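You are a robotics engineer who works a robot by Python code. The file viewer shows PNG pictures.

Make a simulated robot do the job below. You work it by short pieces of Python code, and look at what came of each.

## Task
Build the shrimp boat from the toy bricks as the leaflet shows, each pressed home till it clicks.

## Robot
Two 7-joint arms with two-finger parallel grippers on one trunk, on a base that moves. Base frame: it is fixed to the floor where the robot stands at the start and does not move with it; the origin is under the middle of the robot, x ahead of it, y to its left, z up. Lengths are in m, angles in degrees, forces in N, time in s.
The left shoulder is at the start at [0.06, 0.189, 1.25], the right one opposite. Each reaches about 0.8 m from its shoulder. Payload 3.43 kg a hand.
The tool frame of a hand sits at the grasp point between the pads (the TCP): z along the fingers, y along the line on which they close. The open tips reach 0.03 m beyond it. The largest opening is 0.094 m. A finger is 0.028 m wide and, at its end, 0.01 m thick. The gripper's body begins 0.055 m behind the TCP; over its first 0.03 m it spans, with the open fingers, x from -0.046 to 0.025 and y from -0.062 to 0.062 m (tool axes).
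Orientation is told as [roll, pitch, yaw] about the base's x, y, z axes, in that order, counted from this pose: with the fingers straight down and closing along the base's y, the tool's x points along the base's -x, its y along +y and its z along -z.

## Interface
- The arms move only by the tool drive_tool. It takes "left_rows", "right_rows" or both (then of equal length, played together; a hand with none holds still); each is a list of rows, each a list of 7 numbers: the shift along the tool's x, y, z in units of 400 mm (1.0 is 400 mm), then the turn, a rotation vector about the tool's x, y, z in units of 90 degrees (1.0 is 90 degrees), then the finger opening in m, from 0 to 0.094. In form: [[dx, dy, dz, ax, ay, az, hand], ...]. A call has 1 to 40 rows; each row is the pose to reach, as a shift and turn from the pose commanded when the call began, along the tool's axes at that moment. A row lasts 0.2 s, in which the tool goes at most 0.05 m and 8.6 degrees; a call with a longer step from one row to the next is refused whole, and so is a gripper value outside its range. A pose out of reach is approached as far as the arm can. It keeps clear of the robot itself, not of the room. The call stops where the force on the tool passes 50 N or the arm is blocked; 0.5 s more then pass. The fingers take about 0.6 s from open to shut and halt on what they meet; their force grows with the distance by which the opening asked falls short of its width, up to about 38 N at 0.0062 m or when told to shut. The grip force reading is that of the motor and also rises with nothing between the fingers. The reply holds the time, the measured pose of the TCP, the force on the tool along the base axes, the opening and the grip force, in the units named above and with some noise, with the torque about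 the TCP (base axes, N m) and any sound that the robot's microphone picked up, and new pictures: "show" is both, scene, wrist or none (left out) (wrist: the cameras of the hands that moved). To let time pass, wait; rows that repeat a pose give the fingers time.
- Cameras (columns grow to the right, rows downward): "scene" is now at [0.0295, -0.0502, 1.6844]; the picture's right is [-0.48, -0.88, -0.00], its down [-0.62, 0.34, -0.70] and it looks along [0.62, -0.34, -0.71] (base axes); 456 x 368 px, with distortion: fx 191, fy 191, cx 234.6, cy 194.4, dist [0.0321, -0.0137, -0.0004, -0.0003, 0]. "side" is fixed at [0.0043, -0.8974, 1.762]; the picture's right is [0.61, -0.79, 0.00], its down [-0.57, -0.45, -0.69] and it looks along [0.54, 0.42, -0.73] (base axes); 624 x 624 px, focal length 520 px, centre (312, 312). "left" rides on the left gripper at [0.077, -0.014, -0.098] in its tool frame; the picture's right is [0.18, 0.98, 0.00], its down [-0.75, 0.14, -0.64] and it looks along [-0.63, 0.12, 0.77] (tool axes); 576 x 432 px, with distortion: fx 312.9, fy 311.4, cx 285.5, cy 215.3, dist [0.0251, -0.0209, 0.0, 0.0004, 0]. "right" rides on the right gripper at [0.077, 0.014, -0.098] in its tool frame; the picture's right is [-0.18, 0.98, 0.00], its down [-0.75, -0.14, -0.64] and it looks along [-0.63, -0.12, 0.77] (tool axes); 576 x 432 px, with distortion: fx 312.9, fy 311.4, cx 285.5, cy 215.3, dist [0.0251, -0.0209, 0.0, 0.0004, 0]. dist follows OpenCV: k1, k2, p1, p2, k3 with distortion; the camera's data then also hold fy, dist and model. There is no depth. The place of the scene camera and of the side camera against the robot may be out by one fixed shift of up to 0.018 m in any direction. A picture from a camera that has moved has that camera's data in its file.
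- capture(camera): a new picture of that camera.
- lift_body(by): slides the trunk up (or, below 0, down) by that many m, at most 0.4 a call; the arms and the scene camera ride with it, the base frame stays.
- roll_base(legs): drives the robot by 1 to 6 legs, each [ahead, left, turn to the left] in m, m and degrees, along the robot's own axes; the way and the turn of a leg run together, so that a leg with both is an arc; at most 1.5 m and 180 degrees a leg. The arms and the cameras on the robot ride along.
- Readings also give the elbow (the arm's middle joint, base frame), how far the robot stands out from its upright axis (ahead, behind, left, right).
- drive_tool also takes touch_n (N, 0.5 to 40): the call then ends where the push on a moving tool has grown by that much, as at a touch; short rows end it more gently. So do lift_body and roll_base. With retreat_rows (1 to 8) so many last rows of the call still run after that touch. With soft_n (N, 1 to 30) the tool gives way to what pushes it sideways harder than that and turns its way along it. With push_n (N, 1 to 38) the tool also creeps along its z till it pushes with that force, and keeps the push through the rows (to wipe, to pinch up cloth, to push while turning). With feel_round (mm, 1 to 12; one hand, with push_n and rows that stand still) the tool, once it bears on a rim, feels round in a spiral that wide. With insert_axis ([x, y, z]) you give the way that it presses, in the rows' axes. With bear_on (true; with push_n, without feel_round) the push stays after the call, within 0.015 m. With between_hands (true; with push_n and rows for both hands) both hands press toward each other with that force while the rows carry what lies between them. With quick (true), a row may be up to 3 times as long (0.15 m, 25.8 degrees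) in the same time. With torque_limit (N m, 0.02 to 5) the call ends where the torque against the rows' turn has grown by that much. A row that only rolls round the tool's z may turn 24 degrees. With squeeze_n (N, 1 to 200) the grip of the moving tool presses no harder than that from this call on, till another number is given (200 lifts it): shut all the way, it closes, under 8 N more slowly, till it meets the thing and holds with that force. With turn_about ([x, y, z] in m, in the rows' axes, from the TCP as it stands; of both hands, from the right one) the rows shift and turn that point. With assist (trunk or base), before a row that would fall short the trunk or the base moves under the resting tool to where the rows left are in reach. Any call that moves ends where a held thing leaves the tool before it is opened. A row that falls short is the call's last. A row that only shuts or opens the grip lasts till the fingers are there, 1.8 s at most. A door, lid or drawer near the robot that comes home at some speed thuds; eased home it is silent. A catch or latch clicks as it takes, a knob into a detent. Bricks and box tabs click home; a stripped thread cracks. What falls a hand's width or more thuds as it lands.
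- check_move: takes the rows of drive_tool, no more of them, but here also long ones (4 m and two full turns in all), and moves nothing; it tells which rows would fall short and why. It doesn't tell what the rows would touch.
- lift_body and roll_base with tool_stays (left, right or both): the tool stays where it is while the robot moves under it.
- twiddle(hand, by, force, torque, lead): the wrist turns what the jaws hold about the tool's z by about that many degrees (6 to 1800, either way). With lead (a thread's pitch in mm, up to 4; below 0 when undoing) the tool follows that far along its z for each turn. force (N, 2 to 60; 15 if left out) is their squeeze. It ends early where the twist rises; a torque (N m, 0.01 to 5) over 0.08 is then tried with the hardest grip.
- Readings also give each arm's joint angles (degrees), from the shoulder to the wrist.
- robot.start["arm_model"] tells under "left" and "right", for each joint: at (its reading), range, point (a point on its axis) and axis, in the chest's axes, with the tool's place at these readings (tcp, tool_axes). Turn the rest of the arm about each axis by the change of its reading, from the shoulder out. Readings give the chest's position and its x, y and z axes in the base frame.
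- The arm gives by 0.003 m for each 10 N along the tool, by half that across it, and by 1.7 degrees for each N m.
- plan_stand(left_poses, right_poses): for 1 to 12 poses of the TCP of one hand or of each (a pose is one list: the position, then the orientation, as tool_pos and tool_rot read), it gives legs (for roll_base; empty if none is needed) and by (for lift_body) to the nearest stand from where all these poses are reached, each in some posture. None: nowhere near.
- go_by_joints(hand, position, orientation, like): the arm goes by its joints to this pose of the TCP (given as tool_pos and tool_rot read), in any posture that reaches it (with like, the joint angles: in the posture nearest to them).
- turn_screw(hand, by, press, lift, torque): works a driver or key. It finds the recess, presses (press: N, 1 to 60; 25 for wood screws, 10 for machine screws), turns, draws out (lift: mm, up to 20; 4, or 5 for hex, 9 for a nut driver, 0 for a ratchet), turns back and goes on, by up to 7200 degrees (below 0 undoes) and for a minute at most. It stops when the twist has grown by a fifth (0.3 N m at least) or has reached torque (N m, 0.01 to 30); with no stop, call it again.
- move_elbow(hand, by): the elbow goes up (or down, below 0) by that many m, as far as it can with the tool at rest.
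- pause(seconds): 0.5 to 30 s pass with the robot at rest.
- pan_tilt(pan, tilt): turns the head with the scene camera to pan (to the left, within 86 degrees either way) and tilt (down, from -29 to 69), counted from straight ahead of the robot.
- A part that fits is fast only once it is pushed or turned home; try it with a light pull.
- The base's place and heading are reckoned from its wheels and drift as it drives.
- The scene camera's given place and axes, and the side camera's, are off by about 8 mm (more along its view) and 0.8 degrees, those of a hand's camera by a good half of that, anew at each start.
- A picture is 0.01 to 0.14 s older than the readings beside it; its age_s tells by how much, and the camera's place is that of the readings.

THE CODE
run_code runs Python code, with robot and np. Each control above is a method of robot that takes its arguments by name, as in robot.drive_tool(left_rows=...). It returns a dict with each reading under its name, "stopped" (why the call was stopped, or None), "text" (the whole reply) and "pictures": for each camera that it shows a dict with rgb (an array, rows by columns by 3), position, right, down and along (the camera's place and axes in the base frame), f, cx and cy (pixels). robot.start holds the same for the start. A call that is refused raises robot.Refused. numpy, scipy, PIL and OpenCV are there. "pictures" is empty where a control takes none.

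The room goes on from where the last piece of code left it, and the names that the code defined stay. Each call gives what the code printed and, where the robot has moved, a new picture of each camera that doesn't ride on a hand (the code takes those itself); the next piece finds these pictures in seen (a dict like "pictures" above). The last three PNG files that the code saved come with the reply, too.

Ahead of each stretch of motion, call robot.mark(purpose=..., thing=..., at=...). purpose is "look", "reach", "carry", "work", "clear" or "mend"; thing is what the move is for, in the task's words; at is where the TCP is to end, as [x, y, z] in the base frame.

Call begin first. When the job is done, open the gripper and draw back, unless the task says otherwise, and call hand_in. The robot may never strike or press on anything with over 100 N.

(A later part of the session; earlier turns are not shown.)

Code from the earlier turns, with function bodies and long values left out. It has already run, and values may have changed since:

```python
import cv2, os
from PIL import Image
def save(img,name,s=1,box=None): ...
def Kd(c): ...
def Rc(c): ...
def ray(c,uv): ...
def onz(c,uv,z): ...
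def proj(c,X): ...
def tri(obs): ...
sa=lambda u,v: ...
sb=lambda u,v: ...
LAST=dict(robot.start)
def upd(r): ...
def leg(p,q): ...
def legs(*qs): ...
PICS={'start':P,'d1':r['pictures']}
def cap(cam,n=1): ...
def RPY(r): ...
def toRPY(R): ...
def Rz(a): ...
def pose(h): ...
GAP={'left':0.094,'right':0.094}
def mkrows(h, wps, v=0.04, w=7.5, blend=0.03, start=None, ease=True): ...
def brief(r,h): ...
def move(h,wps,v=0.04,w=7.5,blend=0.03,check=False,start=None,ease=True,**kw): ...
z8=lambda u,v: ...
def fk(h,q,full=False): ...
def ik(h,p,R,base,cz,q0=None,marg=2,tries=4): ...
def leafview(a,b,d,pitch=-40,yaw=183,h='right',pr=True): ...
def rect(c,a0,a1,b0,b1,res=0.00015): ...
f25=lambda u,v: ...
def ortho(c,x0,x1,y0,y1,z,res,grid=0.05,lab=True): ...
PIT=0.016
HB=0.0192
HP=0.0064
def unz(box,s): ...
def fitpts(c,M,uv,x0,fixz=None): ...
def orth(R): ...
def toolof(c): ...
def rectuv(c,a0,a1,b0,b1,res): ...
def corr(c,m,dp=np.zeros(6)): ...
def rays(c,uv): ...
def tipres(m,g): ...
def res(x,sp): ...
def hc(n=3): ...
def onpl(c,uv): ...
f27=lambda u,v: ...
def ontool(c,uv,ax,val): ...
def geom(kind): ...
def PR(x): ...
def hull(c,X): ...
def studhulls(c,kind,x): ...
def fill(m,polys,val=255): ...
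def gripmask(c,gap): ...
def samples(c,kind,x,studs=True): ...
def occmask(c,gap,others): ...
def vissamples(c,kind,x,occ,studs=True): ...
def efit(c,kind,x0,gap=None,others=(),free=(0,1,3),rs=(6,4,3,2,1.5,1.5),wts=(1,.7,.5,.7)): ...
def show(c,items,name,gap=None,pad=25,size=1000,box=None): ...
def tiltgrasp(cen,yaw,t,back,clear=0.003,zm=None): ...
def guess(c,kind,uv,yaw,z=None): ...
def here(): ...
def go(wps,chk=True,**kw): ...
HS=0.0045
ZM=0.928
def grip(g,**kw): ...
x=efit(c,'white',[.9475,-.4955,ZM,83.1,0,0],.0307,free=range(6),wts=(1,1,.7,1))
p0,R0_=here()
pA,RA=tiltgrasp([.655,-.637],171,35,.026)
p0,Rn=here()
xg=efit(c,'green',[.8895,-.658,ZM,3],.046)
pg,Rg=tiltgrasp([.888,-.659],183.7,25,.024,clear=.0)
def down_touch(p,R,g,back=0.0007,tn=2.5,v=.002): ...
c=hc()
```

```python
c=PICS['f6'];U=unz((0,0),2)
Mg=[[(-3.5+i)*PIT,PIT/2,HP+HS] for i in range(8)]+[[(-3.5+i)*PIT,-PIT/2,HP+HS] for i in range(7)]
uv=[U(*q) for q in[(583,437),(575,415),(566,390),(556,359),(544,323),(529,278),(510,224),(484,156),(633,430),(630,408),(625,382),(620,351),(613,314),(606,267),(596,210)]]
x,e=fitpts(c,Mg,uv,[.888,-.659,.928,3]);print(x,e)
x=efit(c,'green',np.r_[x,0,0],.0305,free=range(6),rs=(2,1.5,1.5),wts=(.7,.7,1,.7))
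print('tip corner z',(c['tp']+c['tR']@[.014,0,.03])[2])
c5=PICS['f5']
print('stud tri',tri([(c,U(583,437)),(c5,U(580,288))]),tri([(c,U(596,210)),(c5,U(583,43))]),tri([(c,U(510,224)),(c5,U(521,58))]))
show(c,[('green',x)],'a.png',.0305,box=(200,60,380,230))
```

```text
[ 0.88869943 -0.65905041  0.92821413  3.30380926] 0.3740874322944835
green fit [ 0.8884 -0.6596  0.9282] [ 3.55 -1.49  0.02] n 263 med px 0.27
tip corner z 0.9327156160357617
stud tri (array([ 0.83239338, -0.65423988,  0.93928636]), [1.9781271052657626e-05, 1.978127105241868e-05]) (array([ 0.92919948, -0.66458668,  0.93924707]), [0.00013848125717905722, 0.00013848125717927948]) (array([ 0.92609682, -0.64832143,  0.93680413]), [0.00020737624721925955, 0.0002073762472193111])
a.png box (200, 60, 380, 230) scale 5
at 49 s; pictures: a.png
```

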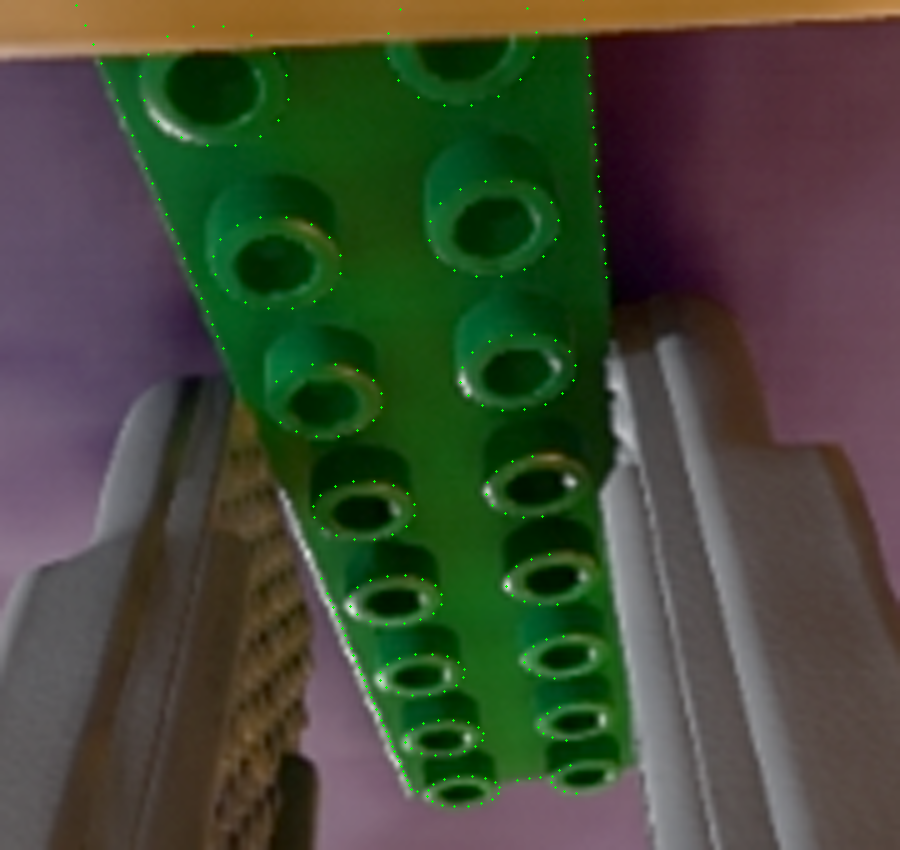

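```python
p0,Rn=here();zpick=p0[2]
pD=np.array([.668,-.945,zpick]);RD=RPY([0,-25,180])
robot.mark(purpose='carry',thing='green 2x8 plate',at=pD.tolist())
go([(p0+[-.004,0,.012],Rn,0)],v=.006)
c=hc();PICS['f7']=c
Image.fromarray(cv2.resize(np.hstack([PICS['f6']['rgb'][30:270,170:420],c['rgb'][30:270,170:420]]),None,fx=3,fy=3,interpolation=cv2.INTER_CUBIC)).save('a.png');print(c['tp'])
```

```text
time=49.7; tool_pos=[0.9048, -0.6577, 0.9781]; tool_rot=[0.2, -25.1, -176.3]; contact_force=[-0.4, 0.3, -0.3]; torque=[0.0, -0.02, 0.01]; finger_gap=0.0305; finger_force=37.6; joint angles=[116.5, 32.5, 48.6, 66.9, 53.4, 20.5, -89.9]; elbow=[1.1263, -0.7561, 1.3751]; chest position=[1.5231, -0.8842, 1.2517]; stopped=None
  EXTRA: ["right joints allow a turn about the tool's z of: [290.0, -100.0]"]
[ 0.90742105 -0.65742699  0.97735331]
at 50 s; pictures: scene, side, a.png
```

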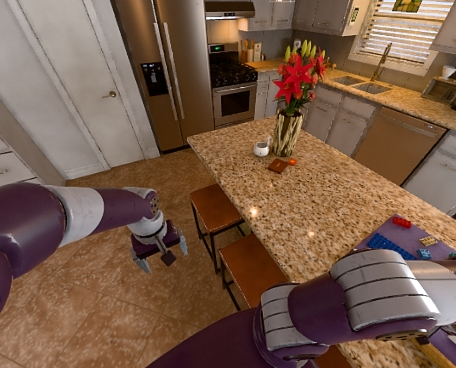

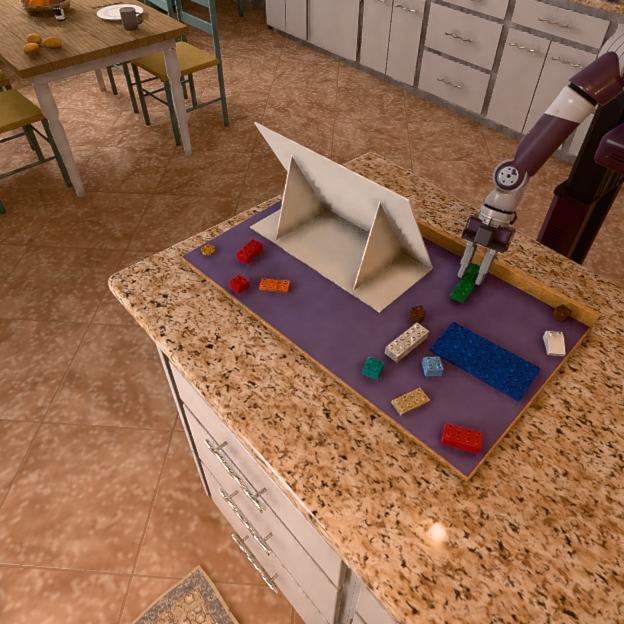

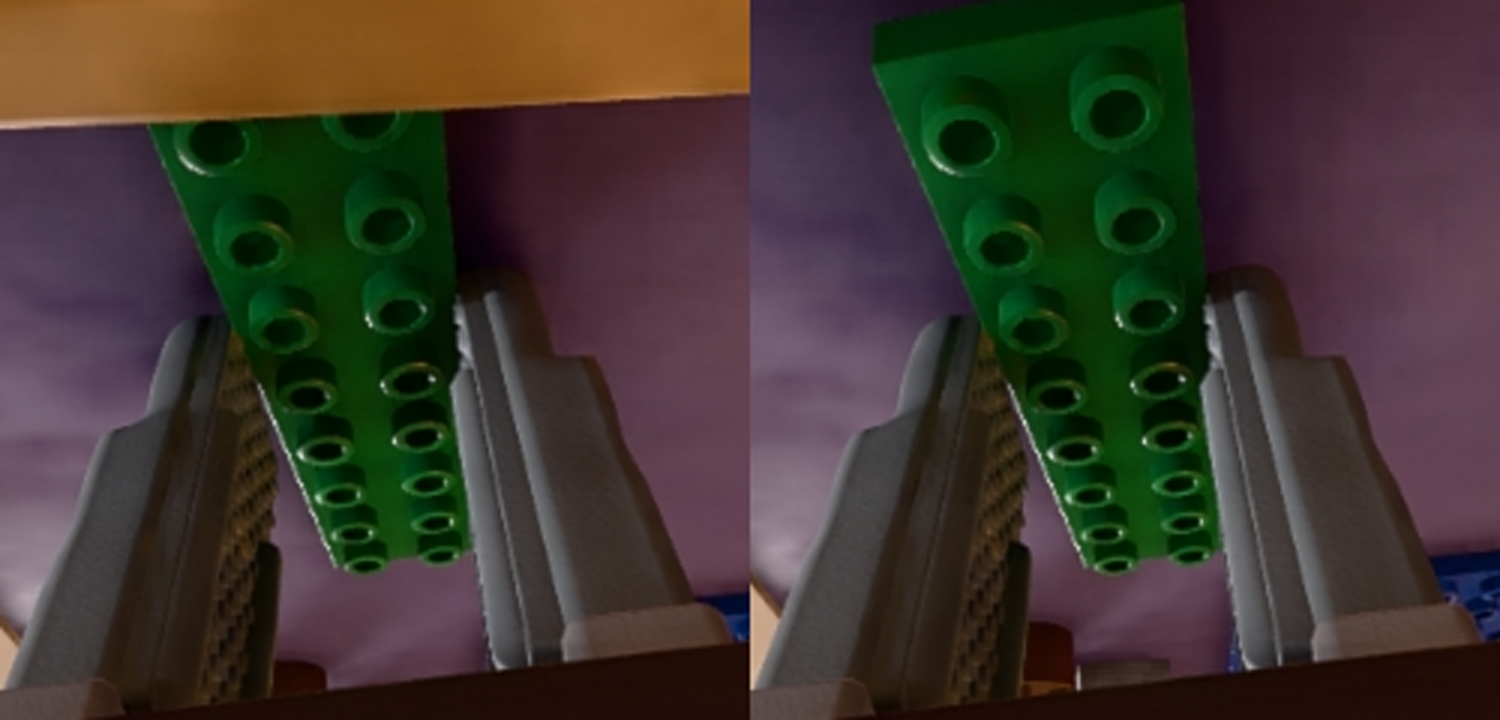

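```python
pD=np.array([.668,-.937,zpick]);RD=RPY([0,-25,176])
go([([.885,-.68,zpick+.04],RPY([0,-25,182]),0),([.72,-.81,zpick+.042],RPY([0,-25,178]),0),(pD+[0,0,.035],RD,0),(pD+[0,0,.003],RD,0)],v=.03,blend=.02)
c=hc();PICS['f8']=c;save(c['rgb'],'b.png',1.5)
if LAST['stopped'] is None and LAST['right_finger_gap']>.028:
    down_touch(pD-[0,0,.02],RD,0,back=0,v=.003)
    p0,Rn=here();print(p0,zpick)
    robot.mark(purpose='clear',thing='green 2x8 plate',at=(p0+[0.02,0,.05]).tolist())
    grip(.042)
    ps,Rs=tiltgrasp([.833,-.878],195,35,.012)
    robot.mark(purpose='reach',thing='white slope brick',at=ps.tolist())
    go([(p0+[0.015,0,.06],Rn,.042),(ps+[0.035,0.009,.065],Rs,.048)])
    c=hc();PICS['f9']=c;save(c['rgb'],'a.png',2)
```

```text
time=54.0; tool_pos=[0.6652, -0.9368, 0.9684]; tool_rot=[0.1, -24.8, 175.7]; contact_force=[0.8, -0.4, -0.1]; torque=[-0.01, 0.01, -0.01]; finger_gap=0.0305; finger_force=37.8; joint angles=[75.6, 83.4, -0.1, 35.1, -5.3, 37.1, 11.3]; elbow=[1.0067, -0.9272, 1.2528]; chest position=[1.5206, -0.886, 1.2506]; stopped=None
  EXTRA: ["right joints allow a turn about the tool's z of: [160.0, -180.0]"]
time=56.0; tool_pos=[0.6657, -0.9392, 0.9548]; tool_rot=[-0.3, -25.2, 175.9]; contact_force=[-0.6, -1.0, 0.3]; torque=[0.02, 0.0, 0.0]; finger_gap=0.0305; finger_force=37.7; joint angles=[75.3, 85.9, -0.5, 33.1, -6.2, 36.6, 12.1]; elbow=[1.0088, -0.9284, 1.2418]; chest position=[1.5204, -0.8861, 1.2505]; stopped=stopped in row 7 (right hand): the force on the tool changed by as much as was asked; the commanded pose now lies on the row's line, as far along as the tool got
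  EXTRA: ["right joints allow a turn about the tool's z of: [160.0, -180.0]", "stopped in row 7 (right hand): the force on the tool changed by as much as was asked; the commanded pose now lies on the row's line, as far along as the tool got"]
[ 0.66630561 -0.93667406  0.9530789 ] 0.9658212815451495
time=56.5; tool_pos=[0.6652, -0.9397, 0.9544]; tool_rot=[-0.5, -25.0, 176.0]; contact_force=[-0.6, -0.3, -0.1]; torque=[-0.01, -0.03, 0.01]; finger_gap=0.0415; finger_force=0.0; joint angles=[75.2, 86.5, -0.9, 32.5, -6.2, 37.1, 12.1]; elbow=[1.0084, -0.9266, 1.2411]; chest position=[1.5205, -0.8861, 1.2506]; stopped=None
  EXTRA: ['left_mean force: [-0.18, -0.19, -0.26]', 'right_mean force: [0.25, 0.03, 0.1]', "right joints allow a turn about the tool's z of: [160.0, -180.0]"]
time=59.5; tool_pos=[0.8808, -0.8643, 1.0287]; tool_rot=[0.1, -35.0, -165.0]; contact_force=[0.3, -0.4, 0.3]; torque=[0.02, 0.01, 0.01]; finger_gap=0.0477; finger_force=0.3; joint angles=[91.5, -4.9, 88.2, 59.2, 70.5, 16.4, -92.8]; elbow=[1.1826, -0.8763, 1.3933]; chest position=[1.5235, -0.885, 1.2507]; stopped=None
  EXTRA: ["right joints allow a turn about the tool's z of: [330.0, -90.0]"]
at 60 s; pictures: scene, side, b.png, a.png
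```

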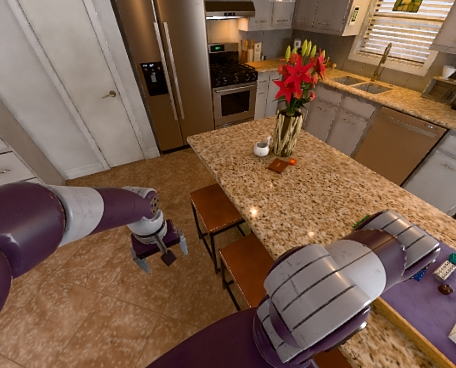

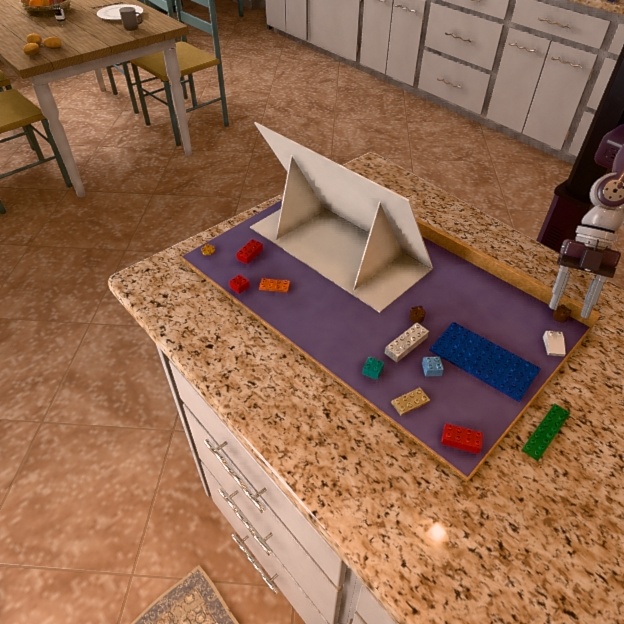

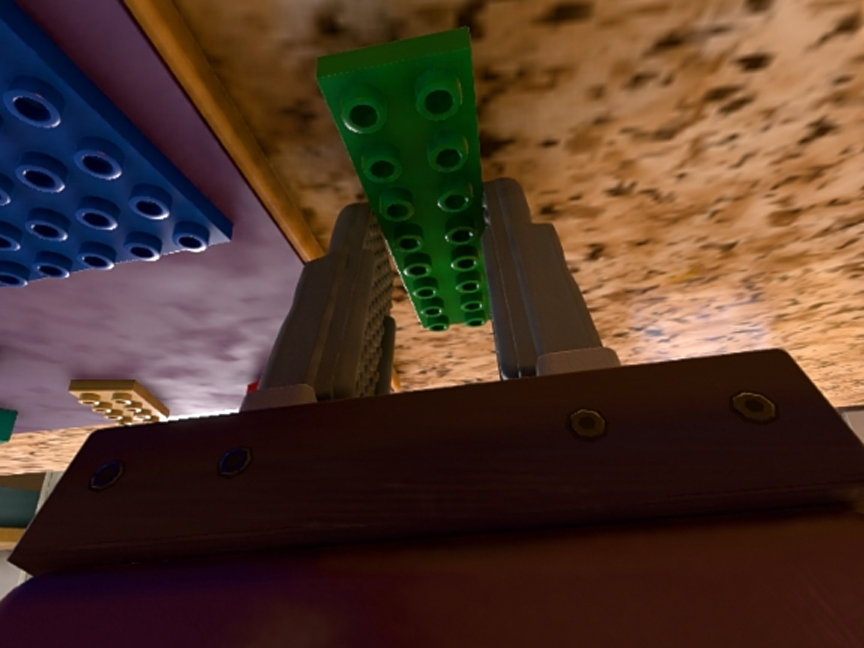

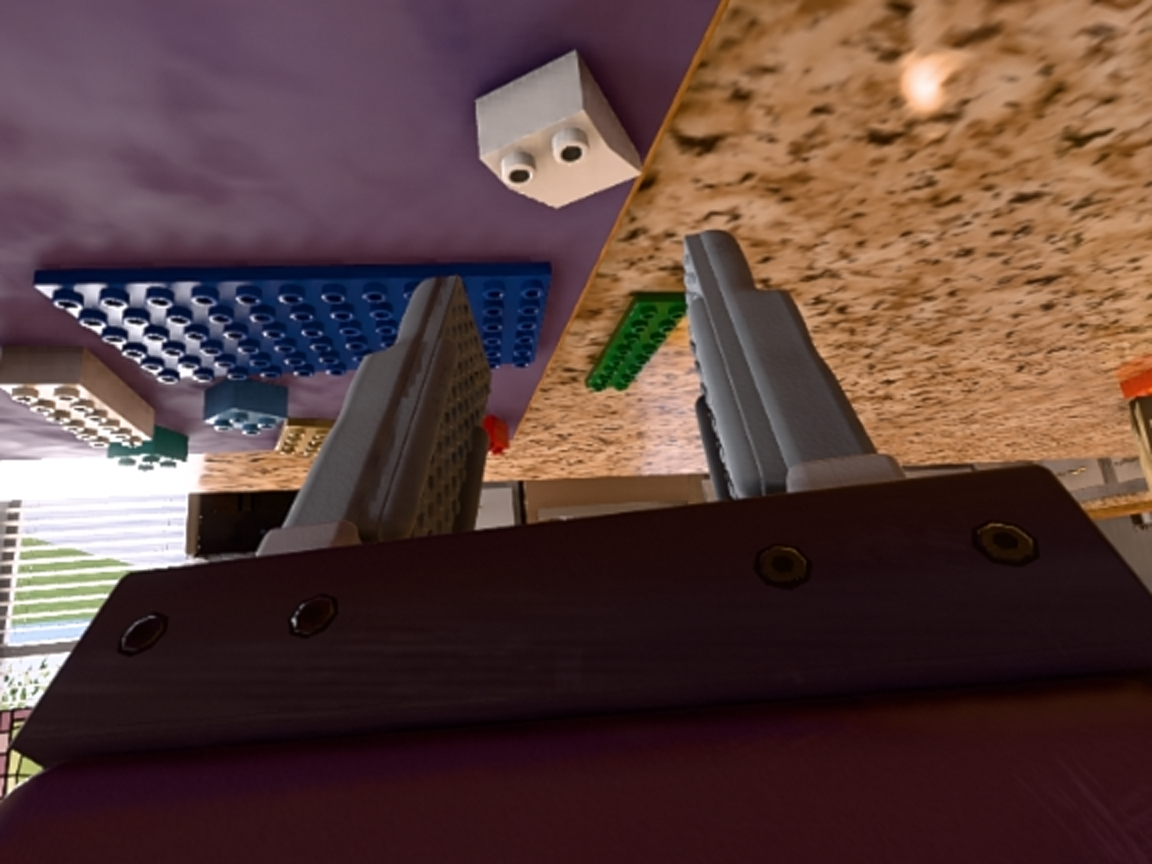

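```python
c=PICS['f9'];U=unz((0,0),2)
x,e=fitpts(c,[[-.024,-.016,0],[-.024,.016,0],[-.024,-.016,HB],[-.016,-.008,HB+HS],[-.016,.008,HB+HS],[.024,.016,.0036],[.024,-.016,.0036]],[U(*q) for q in[(476,100),(576,51),(481,158),(519,175),(571,152),(640,173),(556,208)]],[.84,-.88,ZM,205]);print(x,e)
xs=efit(c,'slope',np.r_[x[:2],ZM,x[3]],.048,rs=(3,2,1.5));show(c,[('slope',xs)],'a.png',.048,size=700)
ps,Rs=tiltgrasp(xs,xs[3],35,.019,clear=.0065)
move('right',[(ps+[0,0,.03],Rs,.046),(ps,Rs,.046)],check=True,start=here())
bb=[1.5215,-0.885,-101]
for cen in((.634,-.80),(.625,-.80)):
    p,R=tiltgrasp(cen,176,35,.019,clear=.0065);print(p,ik('right',p,R,bb,1.25))
```

```text
[  0.83303287  -0.87536231   0.92866134 211.59341773] 1.463640664394691
slope fit [ 0.8332 -0.8754  0.928 ] [212.68] n 129 med px 0.17
a.png box (212, 0, 344, 124) scale 5
5 every row is in reach
[ 0.65295372 -0.80132537  0.96710463] (array([ 89. ,  81.2,   5.1,  36.2,   8.8,  22.9, -13.1]), 0.0)
[ 0.64395372 -0.80132537  0.96710463] (array([ 88.9,  85.8,   3.7,  28.1,   7.2,  27.8, -11.2]), 0.0)
at 60 s; pictures: scene, side, a.png
```

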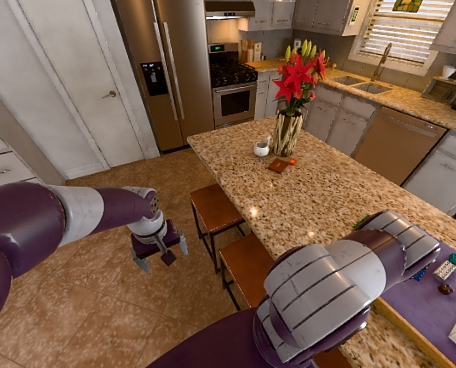

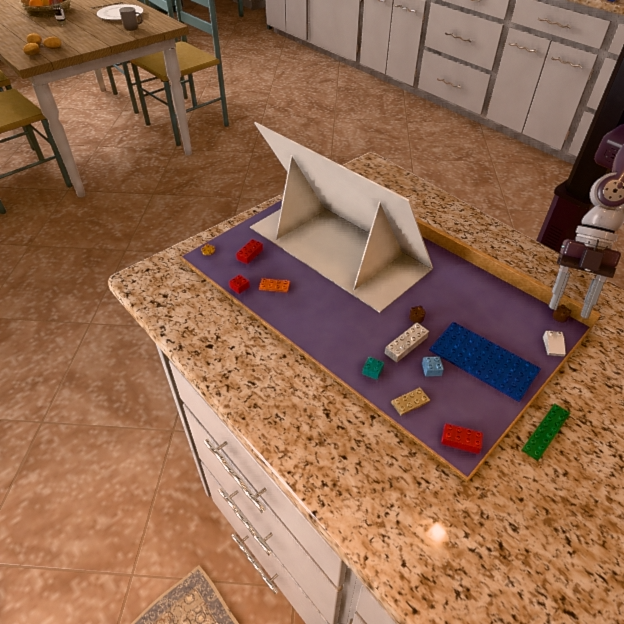

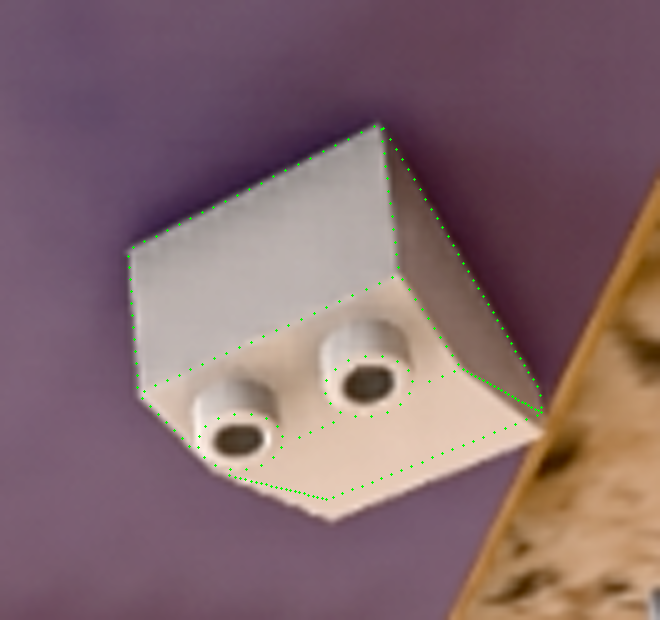

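```python
import inspect
_geom=geom
def geom(kind):
    V,Fc,st,h,t=_geom(kind)
    if t=='slope': V=V.copy();V[np.abs(V[:,2]-.0036)<1e-6,2]=.0058
    return V,Fc,st,h,t
robot.mark(purpose='reach',thing='white slope brick',at=ps.tolist())
go([(ps+[0,0,.025],Rs,.046)],v=.03)
go([(ps,Rs,.046)],v=.005,touch_n=6,ease=False)
if LAST['stopped'] is None:
    grip(0)
    c=hc();PICS['f10']=c;save(c['rgb'],'b.png',1.5)
    assert LAST['right_finger_gap']>.028
    p0,Rn=here()
    pB,RB=tiltgrasp((.626,-.80),178,35,.019);pB[2]=p0[2]
    robot.mark(purpose='carry',thing='white slope brick',at=pB.tolist())
    go([(p0+[-.005,0,.05],Rn,0),(pB+[0,0,.05],RB,0),(pB+[0,0,.007],RB,0)],blend=.02)
    down_touch(pB-[0,0,.006],RB,0,back=0,v=.003)
    c=hc();PICS['f11']=c;save(c['rgb'],'a.png',1.5);print(p0,c['tp'])
```

```text
time=60.8; tool_pos=[0.8491, -0.8658, 0.993]; tool_rot=[0.2, -35.0, -147.0]; contact_force=[-0.5, -0.2, -0.3]; torque=[0.01, 0.0, -0.03]; finger_gap=0.0477; finger_force=0.1; joint angles=[94.7, 16.6, 78.2, 47.4, 64.9, 28.5, -105.0]; elbow=[1.1353, -0.8572, 1.3543]; chest position=[1.5233, -0.8848, 1.2511]; stopped=None
  EXTRA: ["right joints allow a turn about the tool's z of: [320.0, -80.0]"]
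time=62.2; tool_pos=[0.8468, -0.8654, 0.9698]; tool_rot=[-0.1, -35.0, -147.4]; contact_force=[0.0, -0.2, -0.1]; torque=[-0.01, 0.0, -0.01]; finger_gap=0.0477; finger_force=0.0; joint angles=[94.5, 20.6, 80.2, 43.0, 68.0, 27.2, -107.8]; elbow=[1.1306, -0.8504, 1.3359]; chest position=[1.523, -0.8848, 1.2511]; stopped=None
  EXTRA: ["right joints allow a turn about the tool's z of: [320.0, -80.0]"]
time=62.8; tool_pos=[0.8467, -0.8655, 0.97]; tool_rot=[0.0, -35.0, -147.4]; contact_force=[-0.2, 0.0, -0.3]; torque=[0.01, -0.03, 0.04]; finger_gap=0.0304; finger_force=37.8; joint angles=[94.4, 20.6, 80.0, 43.1, 67.9, 27.2, -107.6]; elbow=[1.1306, -0.8504, 1.3359]; chest position=[1.523, -0.8849, 1.2511]; stopped=None
  EXTRA: ['left_mean force: [0.15, -0.11, -0.16]', 'right_mean force: [-0.18, 0.17, 0.17]', "right joints allow a turn about the tool's z of: [320.0, -80.0]"]
time=65.1; tool_pos=[0.6429, -0.8012, 0.9758]; tool_rot=[0.1, -35.0, 177.9]; contact_force=[-0.2, 0.2, -0.4]; torque=[-0.04, 0.02, 0.0]; finger_gap=0.0304; finger_force=38.1; joint angles=[89.4, 83.2, 5.5, 28.5, 10.0, 28.2, -15.5]; elbow=[1.0187, -0.8504, 1.2362]; chest position=[1.5216, -0.8852, 1.2496]; stopped=None
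  EXTRA: ["right joints allow a turn about the tool's z of: [180.0, -160.0]"]
time=66.4; tool_pos=[0.6433, -0.802, 0.9679]; tool_rot=[0.1, -35.1, 177.9]; contact_force=[0.9, 0.0, 1.7]; torque=[-0.04, 0.08, 0.01]; finger_gap=0.0304; finger_force=38.4; joint angles=[89.3, 84.6, 5.0, 27.6, 10.1, 28.2, -15.7]; elbow=[1.0171, -0.8504, 1.2313]; chest position=[1.5219, -0.8851, 1.2495]; stopped=stopped in row 4 (right hand): the force on the tool changed by as much as was asked; the commanded pose now lies on the row's line, as far along as the tool got
  EXTRA: ["right joints allow a turn about the tool's z of: [180.0, -160.0]", "stopped in row 4 (right hand): the force on the tool changed by as much as was asked; the commanded pose now lies on the row's line, as far along as the tool got"]
[ 0.84779709 -0.86542255  0.96753864] [ 0.64494378 -0.79962648  0.96875081]
at 66 s; pictures: scene, side, b.png, a.png
```

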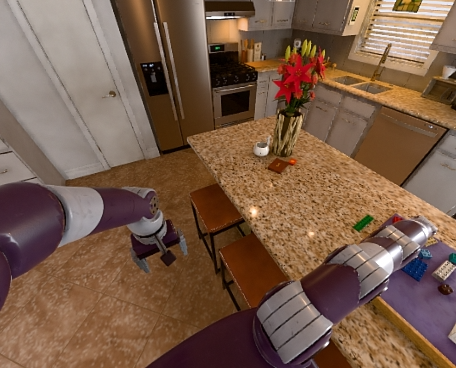

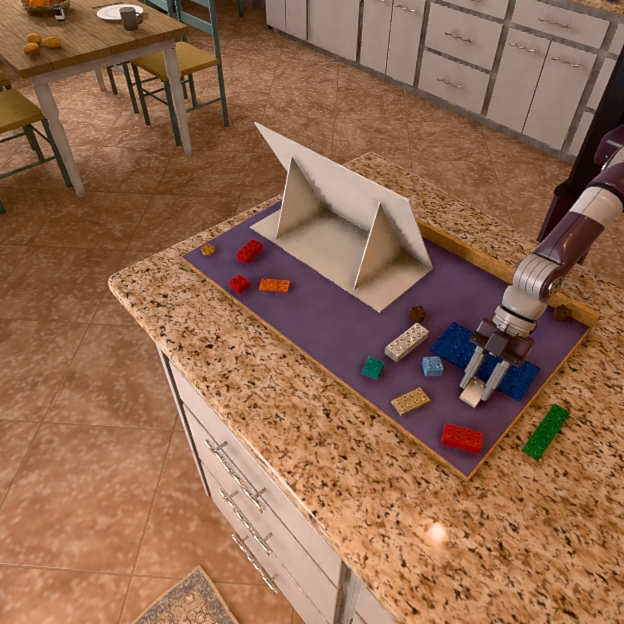

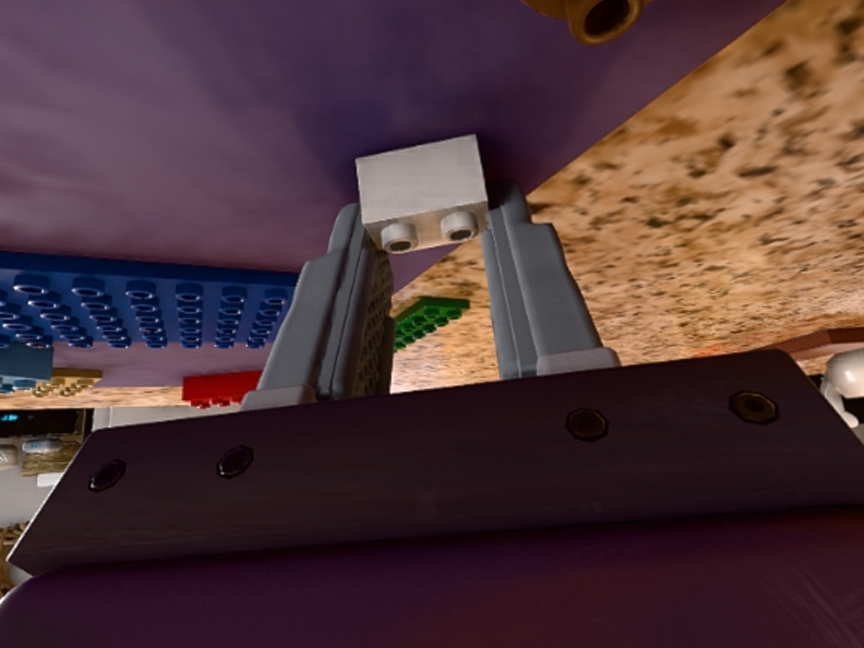

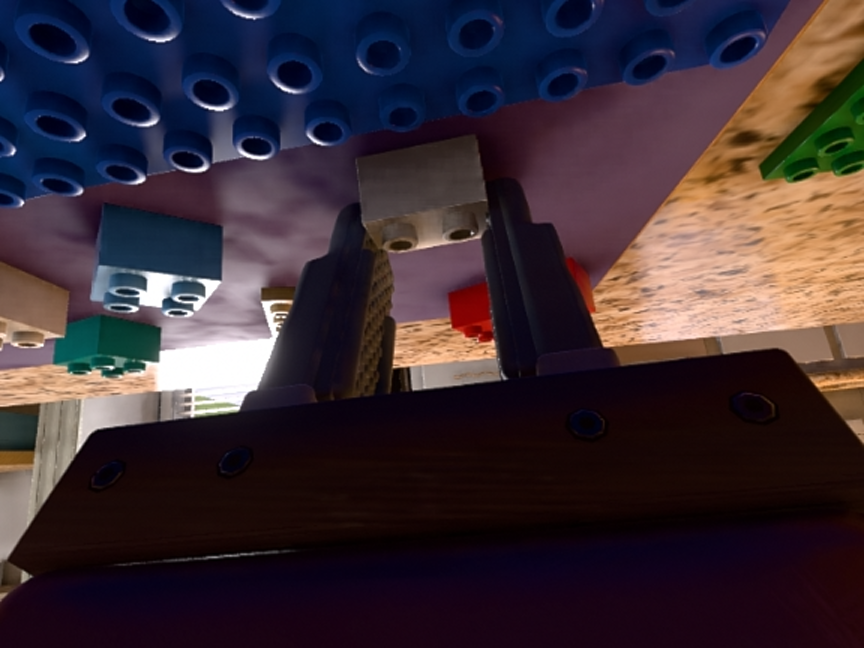

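```python
p0,Rn=here()
robot.mark(purpose='clear',thing='white slope brick',at=(p0+[0.02,0,.05]).tolist())
grip(.044)
pb=np.array([.918,-.857,ZM+.037]);Rb=RPY([0,0,173.5])
robot.mark(purpose='reach',thing='brown round brick',at=pb.tolist())
go([(p0+[0.015,0,.055],Rn,.044),(pb+[-.004,0,.06],Rb,.046)])
c=hc();PICS['f12']=c;save(c['rgb'],'a.png',2)
xb=efit(c,'brown',[.92,-.857,ZM,0],.046,rs=(10,6,4,3,2),wts=(1,1,0,.5));show(c,[('brown',xb)],'b.png',.046,size=800)
```

```text
time=67.6; tool_pos=[0.6437, -0.8016, 0.9682]; tool_rot=[0.0, -35.0, 178.1]; contact_force=[0.3, -0.5, -0.7]; torque=[-0.02, 0.0, -0.02]; finger_gap=0.0448; finger_force=0.1; joint angles=[89.4, 84.0, 5.5, 28.2, 10.2, 27.8, -15.8]; elbow=[1.0197, -0.8487, 1.2336]; chest position=[1.5214, -0.8851, 1.2496]; stopped=None
  EXTRA: ['left_mean force: [-0.06, -0.04, 0.02]', 'right_mean force: [0.11, 0.02, 0.15]', "right joints allow a turn about the tool's z of: [190.0, -160.0]"]
time=69.9; tool_pos=[0.9135, -0.8578, 1.0255]; tool_rot=[0.2, 0.0, 173.5]; contact_force=[-0.2, -0.2, 0.3]; torque=[0.0, 0.0, 0.0]; finger_gap=0.0448; finger_force=0.1; joint angles=[86.0, 29.3, 31.6, 84.9, 0.3, 34.1, -0.9]; elbow=[1.0961, -0.8785, 1.4355]; chest position=[1.5221, -0.8854, 1.2496]; stopped=None
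  EXTRA: ["right joints allow a turn about the tool's z of: [170.0, -170.0]"]
brown fit [ 0.9262 -0.8563  0.928 ] [23.76] n 54 med px 0.32
b.png box (225, 30, 335, 152) scale 6
at 70 s; pictures: scene, side, a.png, b.png
```

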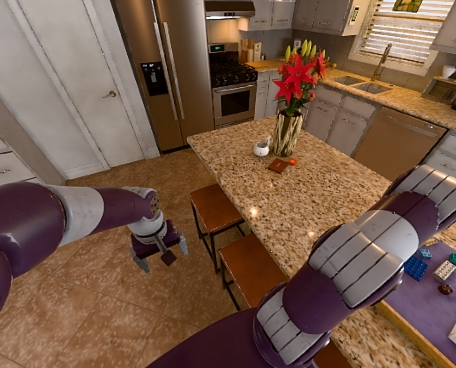

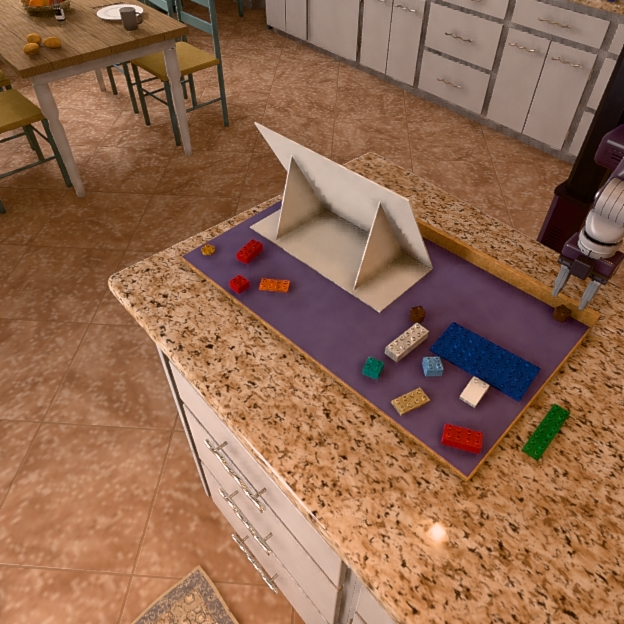

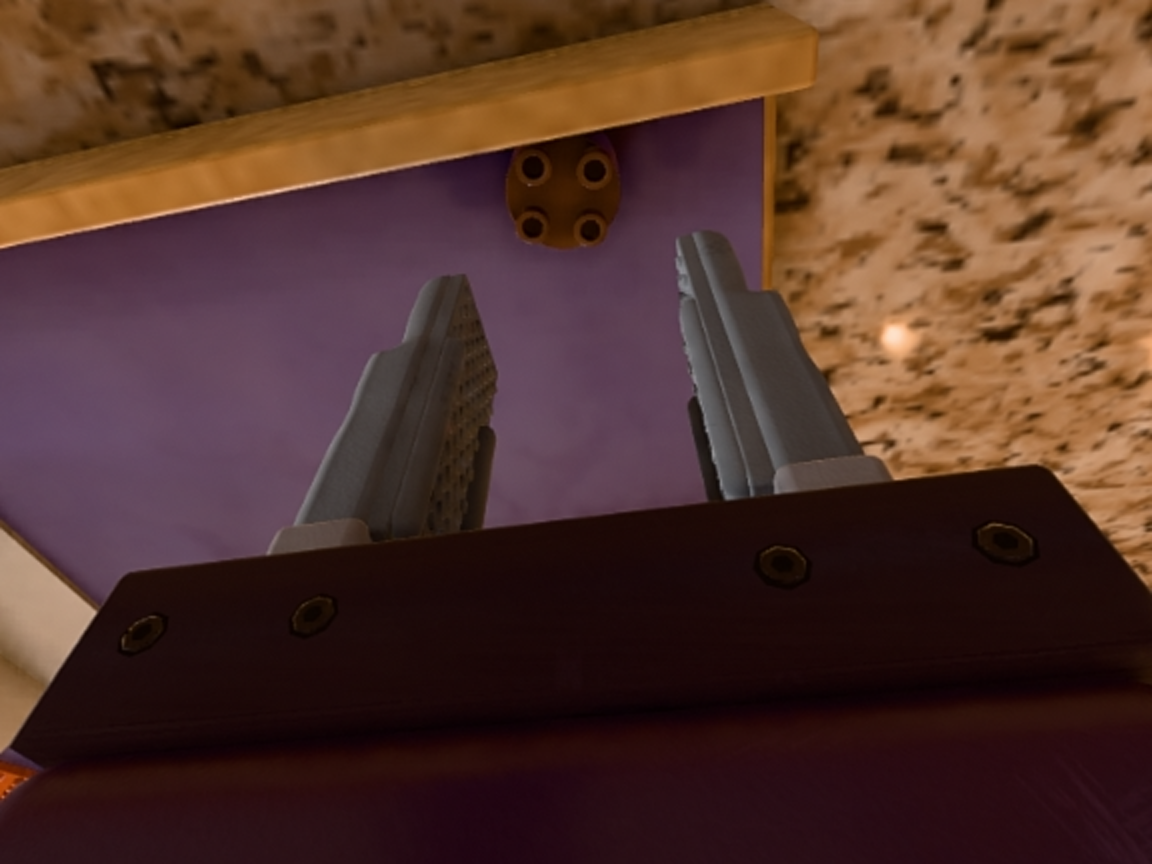

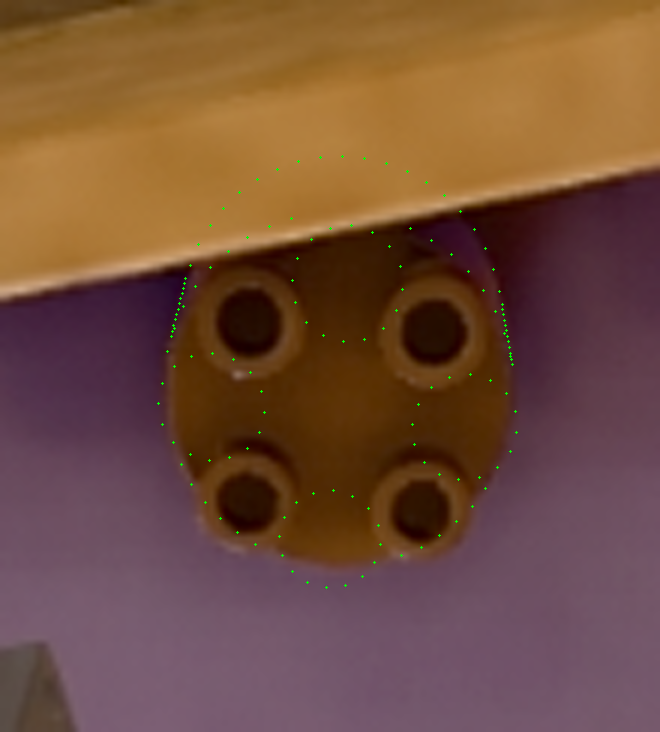

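```python
c=PICS['f12'];U=unz((225,30),6)
def roundfit(c,uvs,h,z=None):
    z=ZM if z is None else z
    X=np.array([onz(c,q,z+h+HS) for q in uvs]);cen=X.mean(0);d=X-cen
    a=np.angle(np.sum((d[:,0]+1j*d[:,1])**4))/4;print('stud r',np.linalg.norm(d,axis=1).round(4))
    return np.array([cen[0],cen[1],z,(np.degrees(a)+90)%90-45])
xb=roundfit(c,[U(*q) for q in[(249,324),(435,333),(246,503),(421,513)]],HB);print(xb)
Rb=RPY([0,0,173.7]);f=onz(c,U(330,228),.965);print('fence',(f-xb[:3])@Rb[:,0])
pb=xb[:3]+[0,0,.037]-Rb[:,0]*.0035
robot.mark(purpose='reach',thing='brown round brick',at=pb.tolist())
go([(pb+[0,0,.038],Rb,.045)],v=.03)
go([(pb,Rb,.045)],v=.005,touch_n=6,ease=False)
if LAST['stopped'] is None:
    grip(0)
    c=hc();PICS['f13']=c;save(c['rgb'],'a.png',1.5)
```

```text
stud r [0.0113 0.0114 0.0113 0.0113]
[  0.92587946  -0.85622844   0.928      -19.83008543]
fence 0.019234200908882827
time=70.7; tool_pos=[0.9205, -0.858, 1.0032]; tool_rot=[0.2, 0.1, 173.5]; contact_force=[-0.1, 0.8, -0.3]; torque=[0.02, 0.02, -0.03]; finger_gap=0.0448; finger_force=0.1; joint angles=[86.2, 31.1, 33.2, 84.9, 0.4, 30.8, -1.0]; elbow=[1.089, -0.8757, 1.4234]; chest position=[1.5219, -0.8853, 1.2496]; stopped=None
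  EXTRA: ["right joints allow a turn about the tool's z of: [170.0, -170.0]"]
time=72.7; tool_pos=[0.9228, -0.8561, 0.9678]; tool_rot=[-0.1, -0.1, 173.6]; contact_force=[0.3, 0.4, 0.2]; torque=[-0.01, -0.01, 0.01]; finger_gap=0.0448; finger_force=0.0; joint angles=[86.2, 35.8, 34.9, 82.6, -0.2, 26.5, -0.6]; elbow=[1.0734, -0.8794, 1.4009]; chest position=[1.522, -0.8854, 1.2496]; stopped=None
  EXTRA: ["right joints allow a turn about the tool's z of: [170.0, -170.0]"]
time=74.5; tool_pos=[0.9215, -0.8558, 0.967]; tool_rot=[-0.2, 0.0, 173.6]; contact_force=[1.6, 0.1, 1.5]; torque=[0.0, -0.05, 0.0]; finger_gap=0.0304; finger_force=37.8; joint angles=[86.1, 36.1, 34.7, 82.3, -0.3, 26.9, -0.4]; elbow=[1.0708, -0.8752, 1.3976]; chest position=[1.5228, -0.8845, 1.2502]; stopped=None
  EXTRA: ['left_mean force: [-0.07, -0.14, -0.03]', 'right_mean force: [0.39, -0.04, 0.43]', "right joints allow a turn about the tool's z of: [170.0, -170.0]"]
at 74 s; pictures: scene, side, a.png
```

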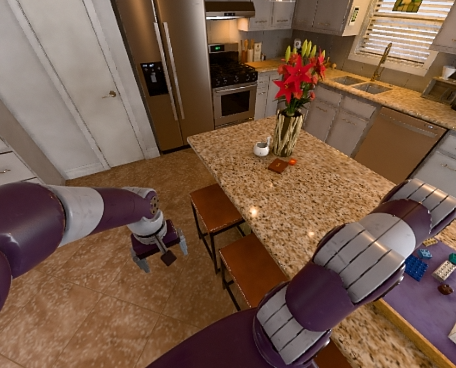

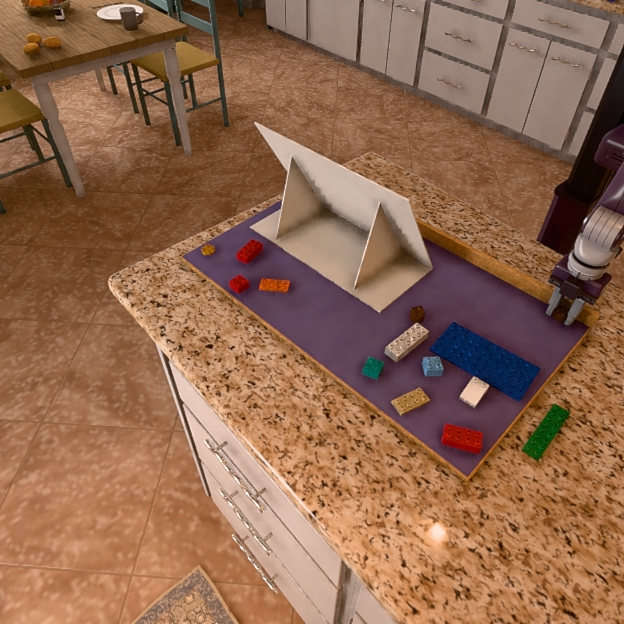

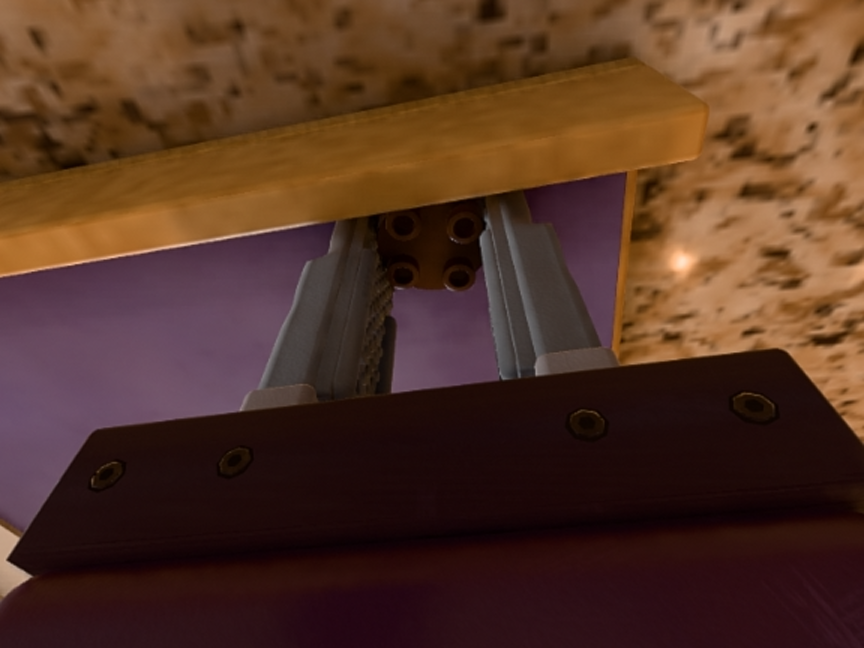

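```python
def simlegs(p,L,n=20):
    out=[];p=np.array(p,float)
    for a,l,t in L:
        for i in range(n):
            h=np.radians(p[2]+t/n/2);p=p+[(a*np.cos(h)-l*np.sin(h))/n,(a*np.sin(h)+l*np.cos(h))/n,t/n];out.append(p.copy())
    return np.array(out)
def seg(a,b):return np.linspace(a,b,40)
OBS={'far stools':seg((1.36,-.44),(1.15,-1.5)),'end stool':np.r_[seg((1.04,.16),(.62,.25)),seg((.62,.25),(.54,-.1)),seg((1.04,.16),(.96,-.2))],'counter':np.r_[seg((.40,.03),(.19,-1.0)),seg((.40,.03),(1.28,-.14))],'table':seg((1.0,1.7),(2.4,1.5))}
def clear(path):
    for k,O in OBS.items():
        m=9
        for x,y,h in path:
            q=np.abs((O-[x,y])@Rz(h)[:2,:2])-[.255,.21];m=min(m,np.linalg.norm(np.maximum(q,0),axis=1).min())
        print(k,round(m,3),end='; ')
    print()
L=legs([1.72,-0.25,-101],[1.10,0.62,-20],[0.10,0.30,65],[0.03,-0.27,78.5]);print(np.round(L,3))
pt=simlegs(LAST['robot x, y, heading'],L);clear(pt);print(pt[::8].round(2))
p0,Rn=here()
robot.mark(purpose='carry',thing='brown round brick',at=[0.6,-0.48,0.966])
go([(p0+[-.004,0,.07],Rn,0),([1.0,-.87,1.12],RPY([0,0,172]),0)])
r=upd(robot.lift_body(by=0.10));brief(r,'right')
```

```text
[[-6.620e-01  6.800e-02  0.000e+00]
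 [-1.156e+00 -1.210e-01  8.100e+01]
 [-1.149e+00  9.600e-02  8.500e+01]
 [-5.650e-01 -1.120e-01  1.350e+01]]
far stools 0.043; end stool 0.195; counter 0.093; table 0.765; 
[[ 1.540e+00 -8.500e-01 -1.010e+02]
 [ 1.610e+00 -6.000e-01 -1.010e+02]
 [ 1.690e+00 -3.500e-01 -1.010e+02]
 [ 1.690e+00  4.000e-02 -8.075e+01]
 [ 1.450e+00  4.300e-01 -4.835e+01]
 [ 1.050e+00  6.400e-01 -1.575e+01]
 [ 5.900e-01  6.700e-01  1.825e+01]
 [ 2.000e-01  4.400e-01  5.225e+01]
 [ 7.000e-02  1.600e-01  6.837e+01]
 [ 4.000e-02 -7.000e-02  7.377e+01]]
time=76.1; tool_pos=[0.9975, -0.8697, 1.1197]; tool_rot=[0.2, -0.2, 172.1]; contact_force=[-0.7, -0.2, -0.8]; torque=[0.02, 0.01, -0.01]; finger_gap=0.0304; finger_force=37.8; joint angles=[85.7, 4.6, 31.7, 105.3, 0.2, 38.0, 1.0]; elbow=[1.195, -0.8917, 1.516]; chest position=[1.5224, -0.8846, 1.2501]; stopped=None
  EXTRA: ["right joints allow a turn about the tool's z of: [170.0, -170.0]"]
time=77.8; tool_pos=[0.9965, -0.8702, 1.2199]; tool_rot=[0.2, -0.2, 172.1]; contact_force=[0.2, -0.8, 0.7]; torque=[-0.01, 0.02, 0.01]; finger_gap=0.0304; finger_force=37.9; joint angles=[85.7, 4.9, 31.2, 105.8, 0.2, 37.8, 1.0]; elbow=[1.1939, -0.8919, 1.6169]; chest position=[1.5216, -0.8833, 1.3507]; stopped=None
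at 78 s; pictures: scene, side
```

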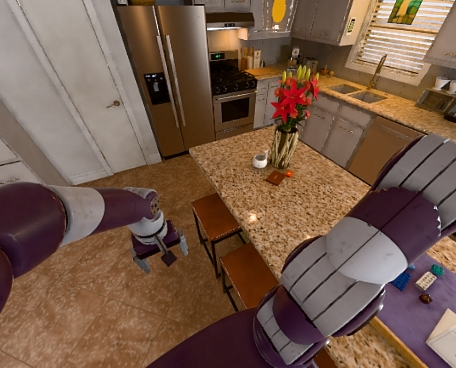

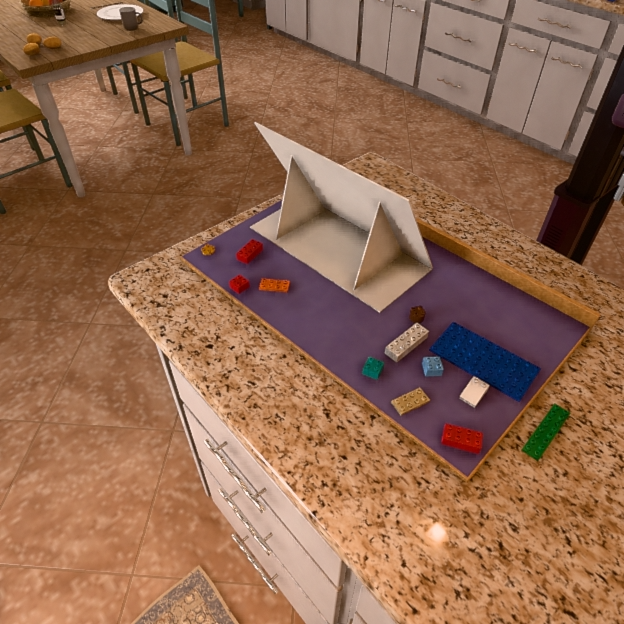

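```python
L=legs([1.72,-0.25,-101],[1.10,0.62,-20],[0.10,0.30,65],[0.03,0.0,76])
r=upd(robot.roll_base(legs=L));print(r['text'])
c=hc();PICS['n1']=c;save(c['rgb'],'a.png',2);PICS['n1s']=r['pictures']['scene']
```

```text
time: 94.9
left_tool_pos: [0.1286, 0.3029, 1.2723]
left_tool_rot: [0.1, 0.0, 75.9]
left_contact_force: [-0.4, 0.0, -1.1]
left_torque: [0.01, -0.03, -0.01]
left_finger_gap: 0.094
left_finger_force: 0.1
left_joint angles: [-34.4, 12.1, 11.6, 109.4, 0.0, 46.9, 34.4]
left_elbow: [-0.0386, 0.1604, 1.6373]
right_tool_pos: [0.559, -0.0775, 1.2187]
right_tool_rot: [0.2, -0.3, -11.0]
right_contact_force: [0.0, 0.1, -0.6]
right_torque: [0.01, -0.01, -0.01]
right_finger_gap: 0.0301
right_finger_force: 37.9
right_joint angles: [85.7, 4.9, 31.2, 105.7, 0.2, 37.8, 1.0]
right_elbow: [0.3622, -0.0387, 1.6177]
trunk travel left (down, up): [-0.923, 0.067]
robot x, y, heading: [0.0351, -0.035, 76.2]
stands out: [0.402, 0.262, 0.278, 0.567]
chest position: [0.0349, -0.0327, 1.3513]
chest axes: [[0.2438, 0.9698, 0.0007], [-0.9698, 0.2438, 0.0015], [0.0012, -0.0011, 1.0]]
head pan, tilt: [-28.6, 45.3]
cut short: leg 2, 3
at 95 s; pictures: scene, side, a.png
```

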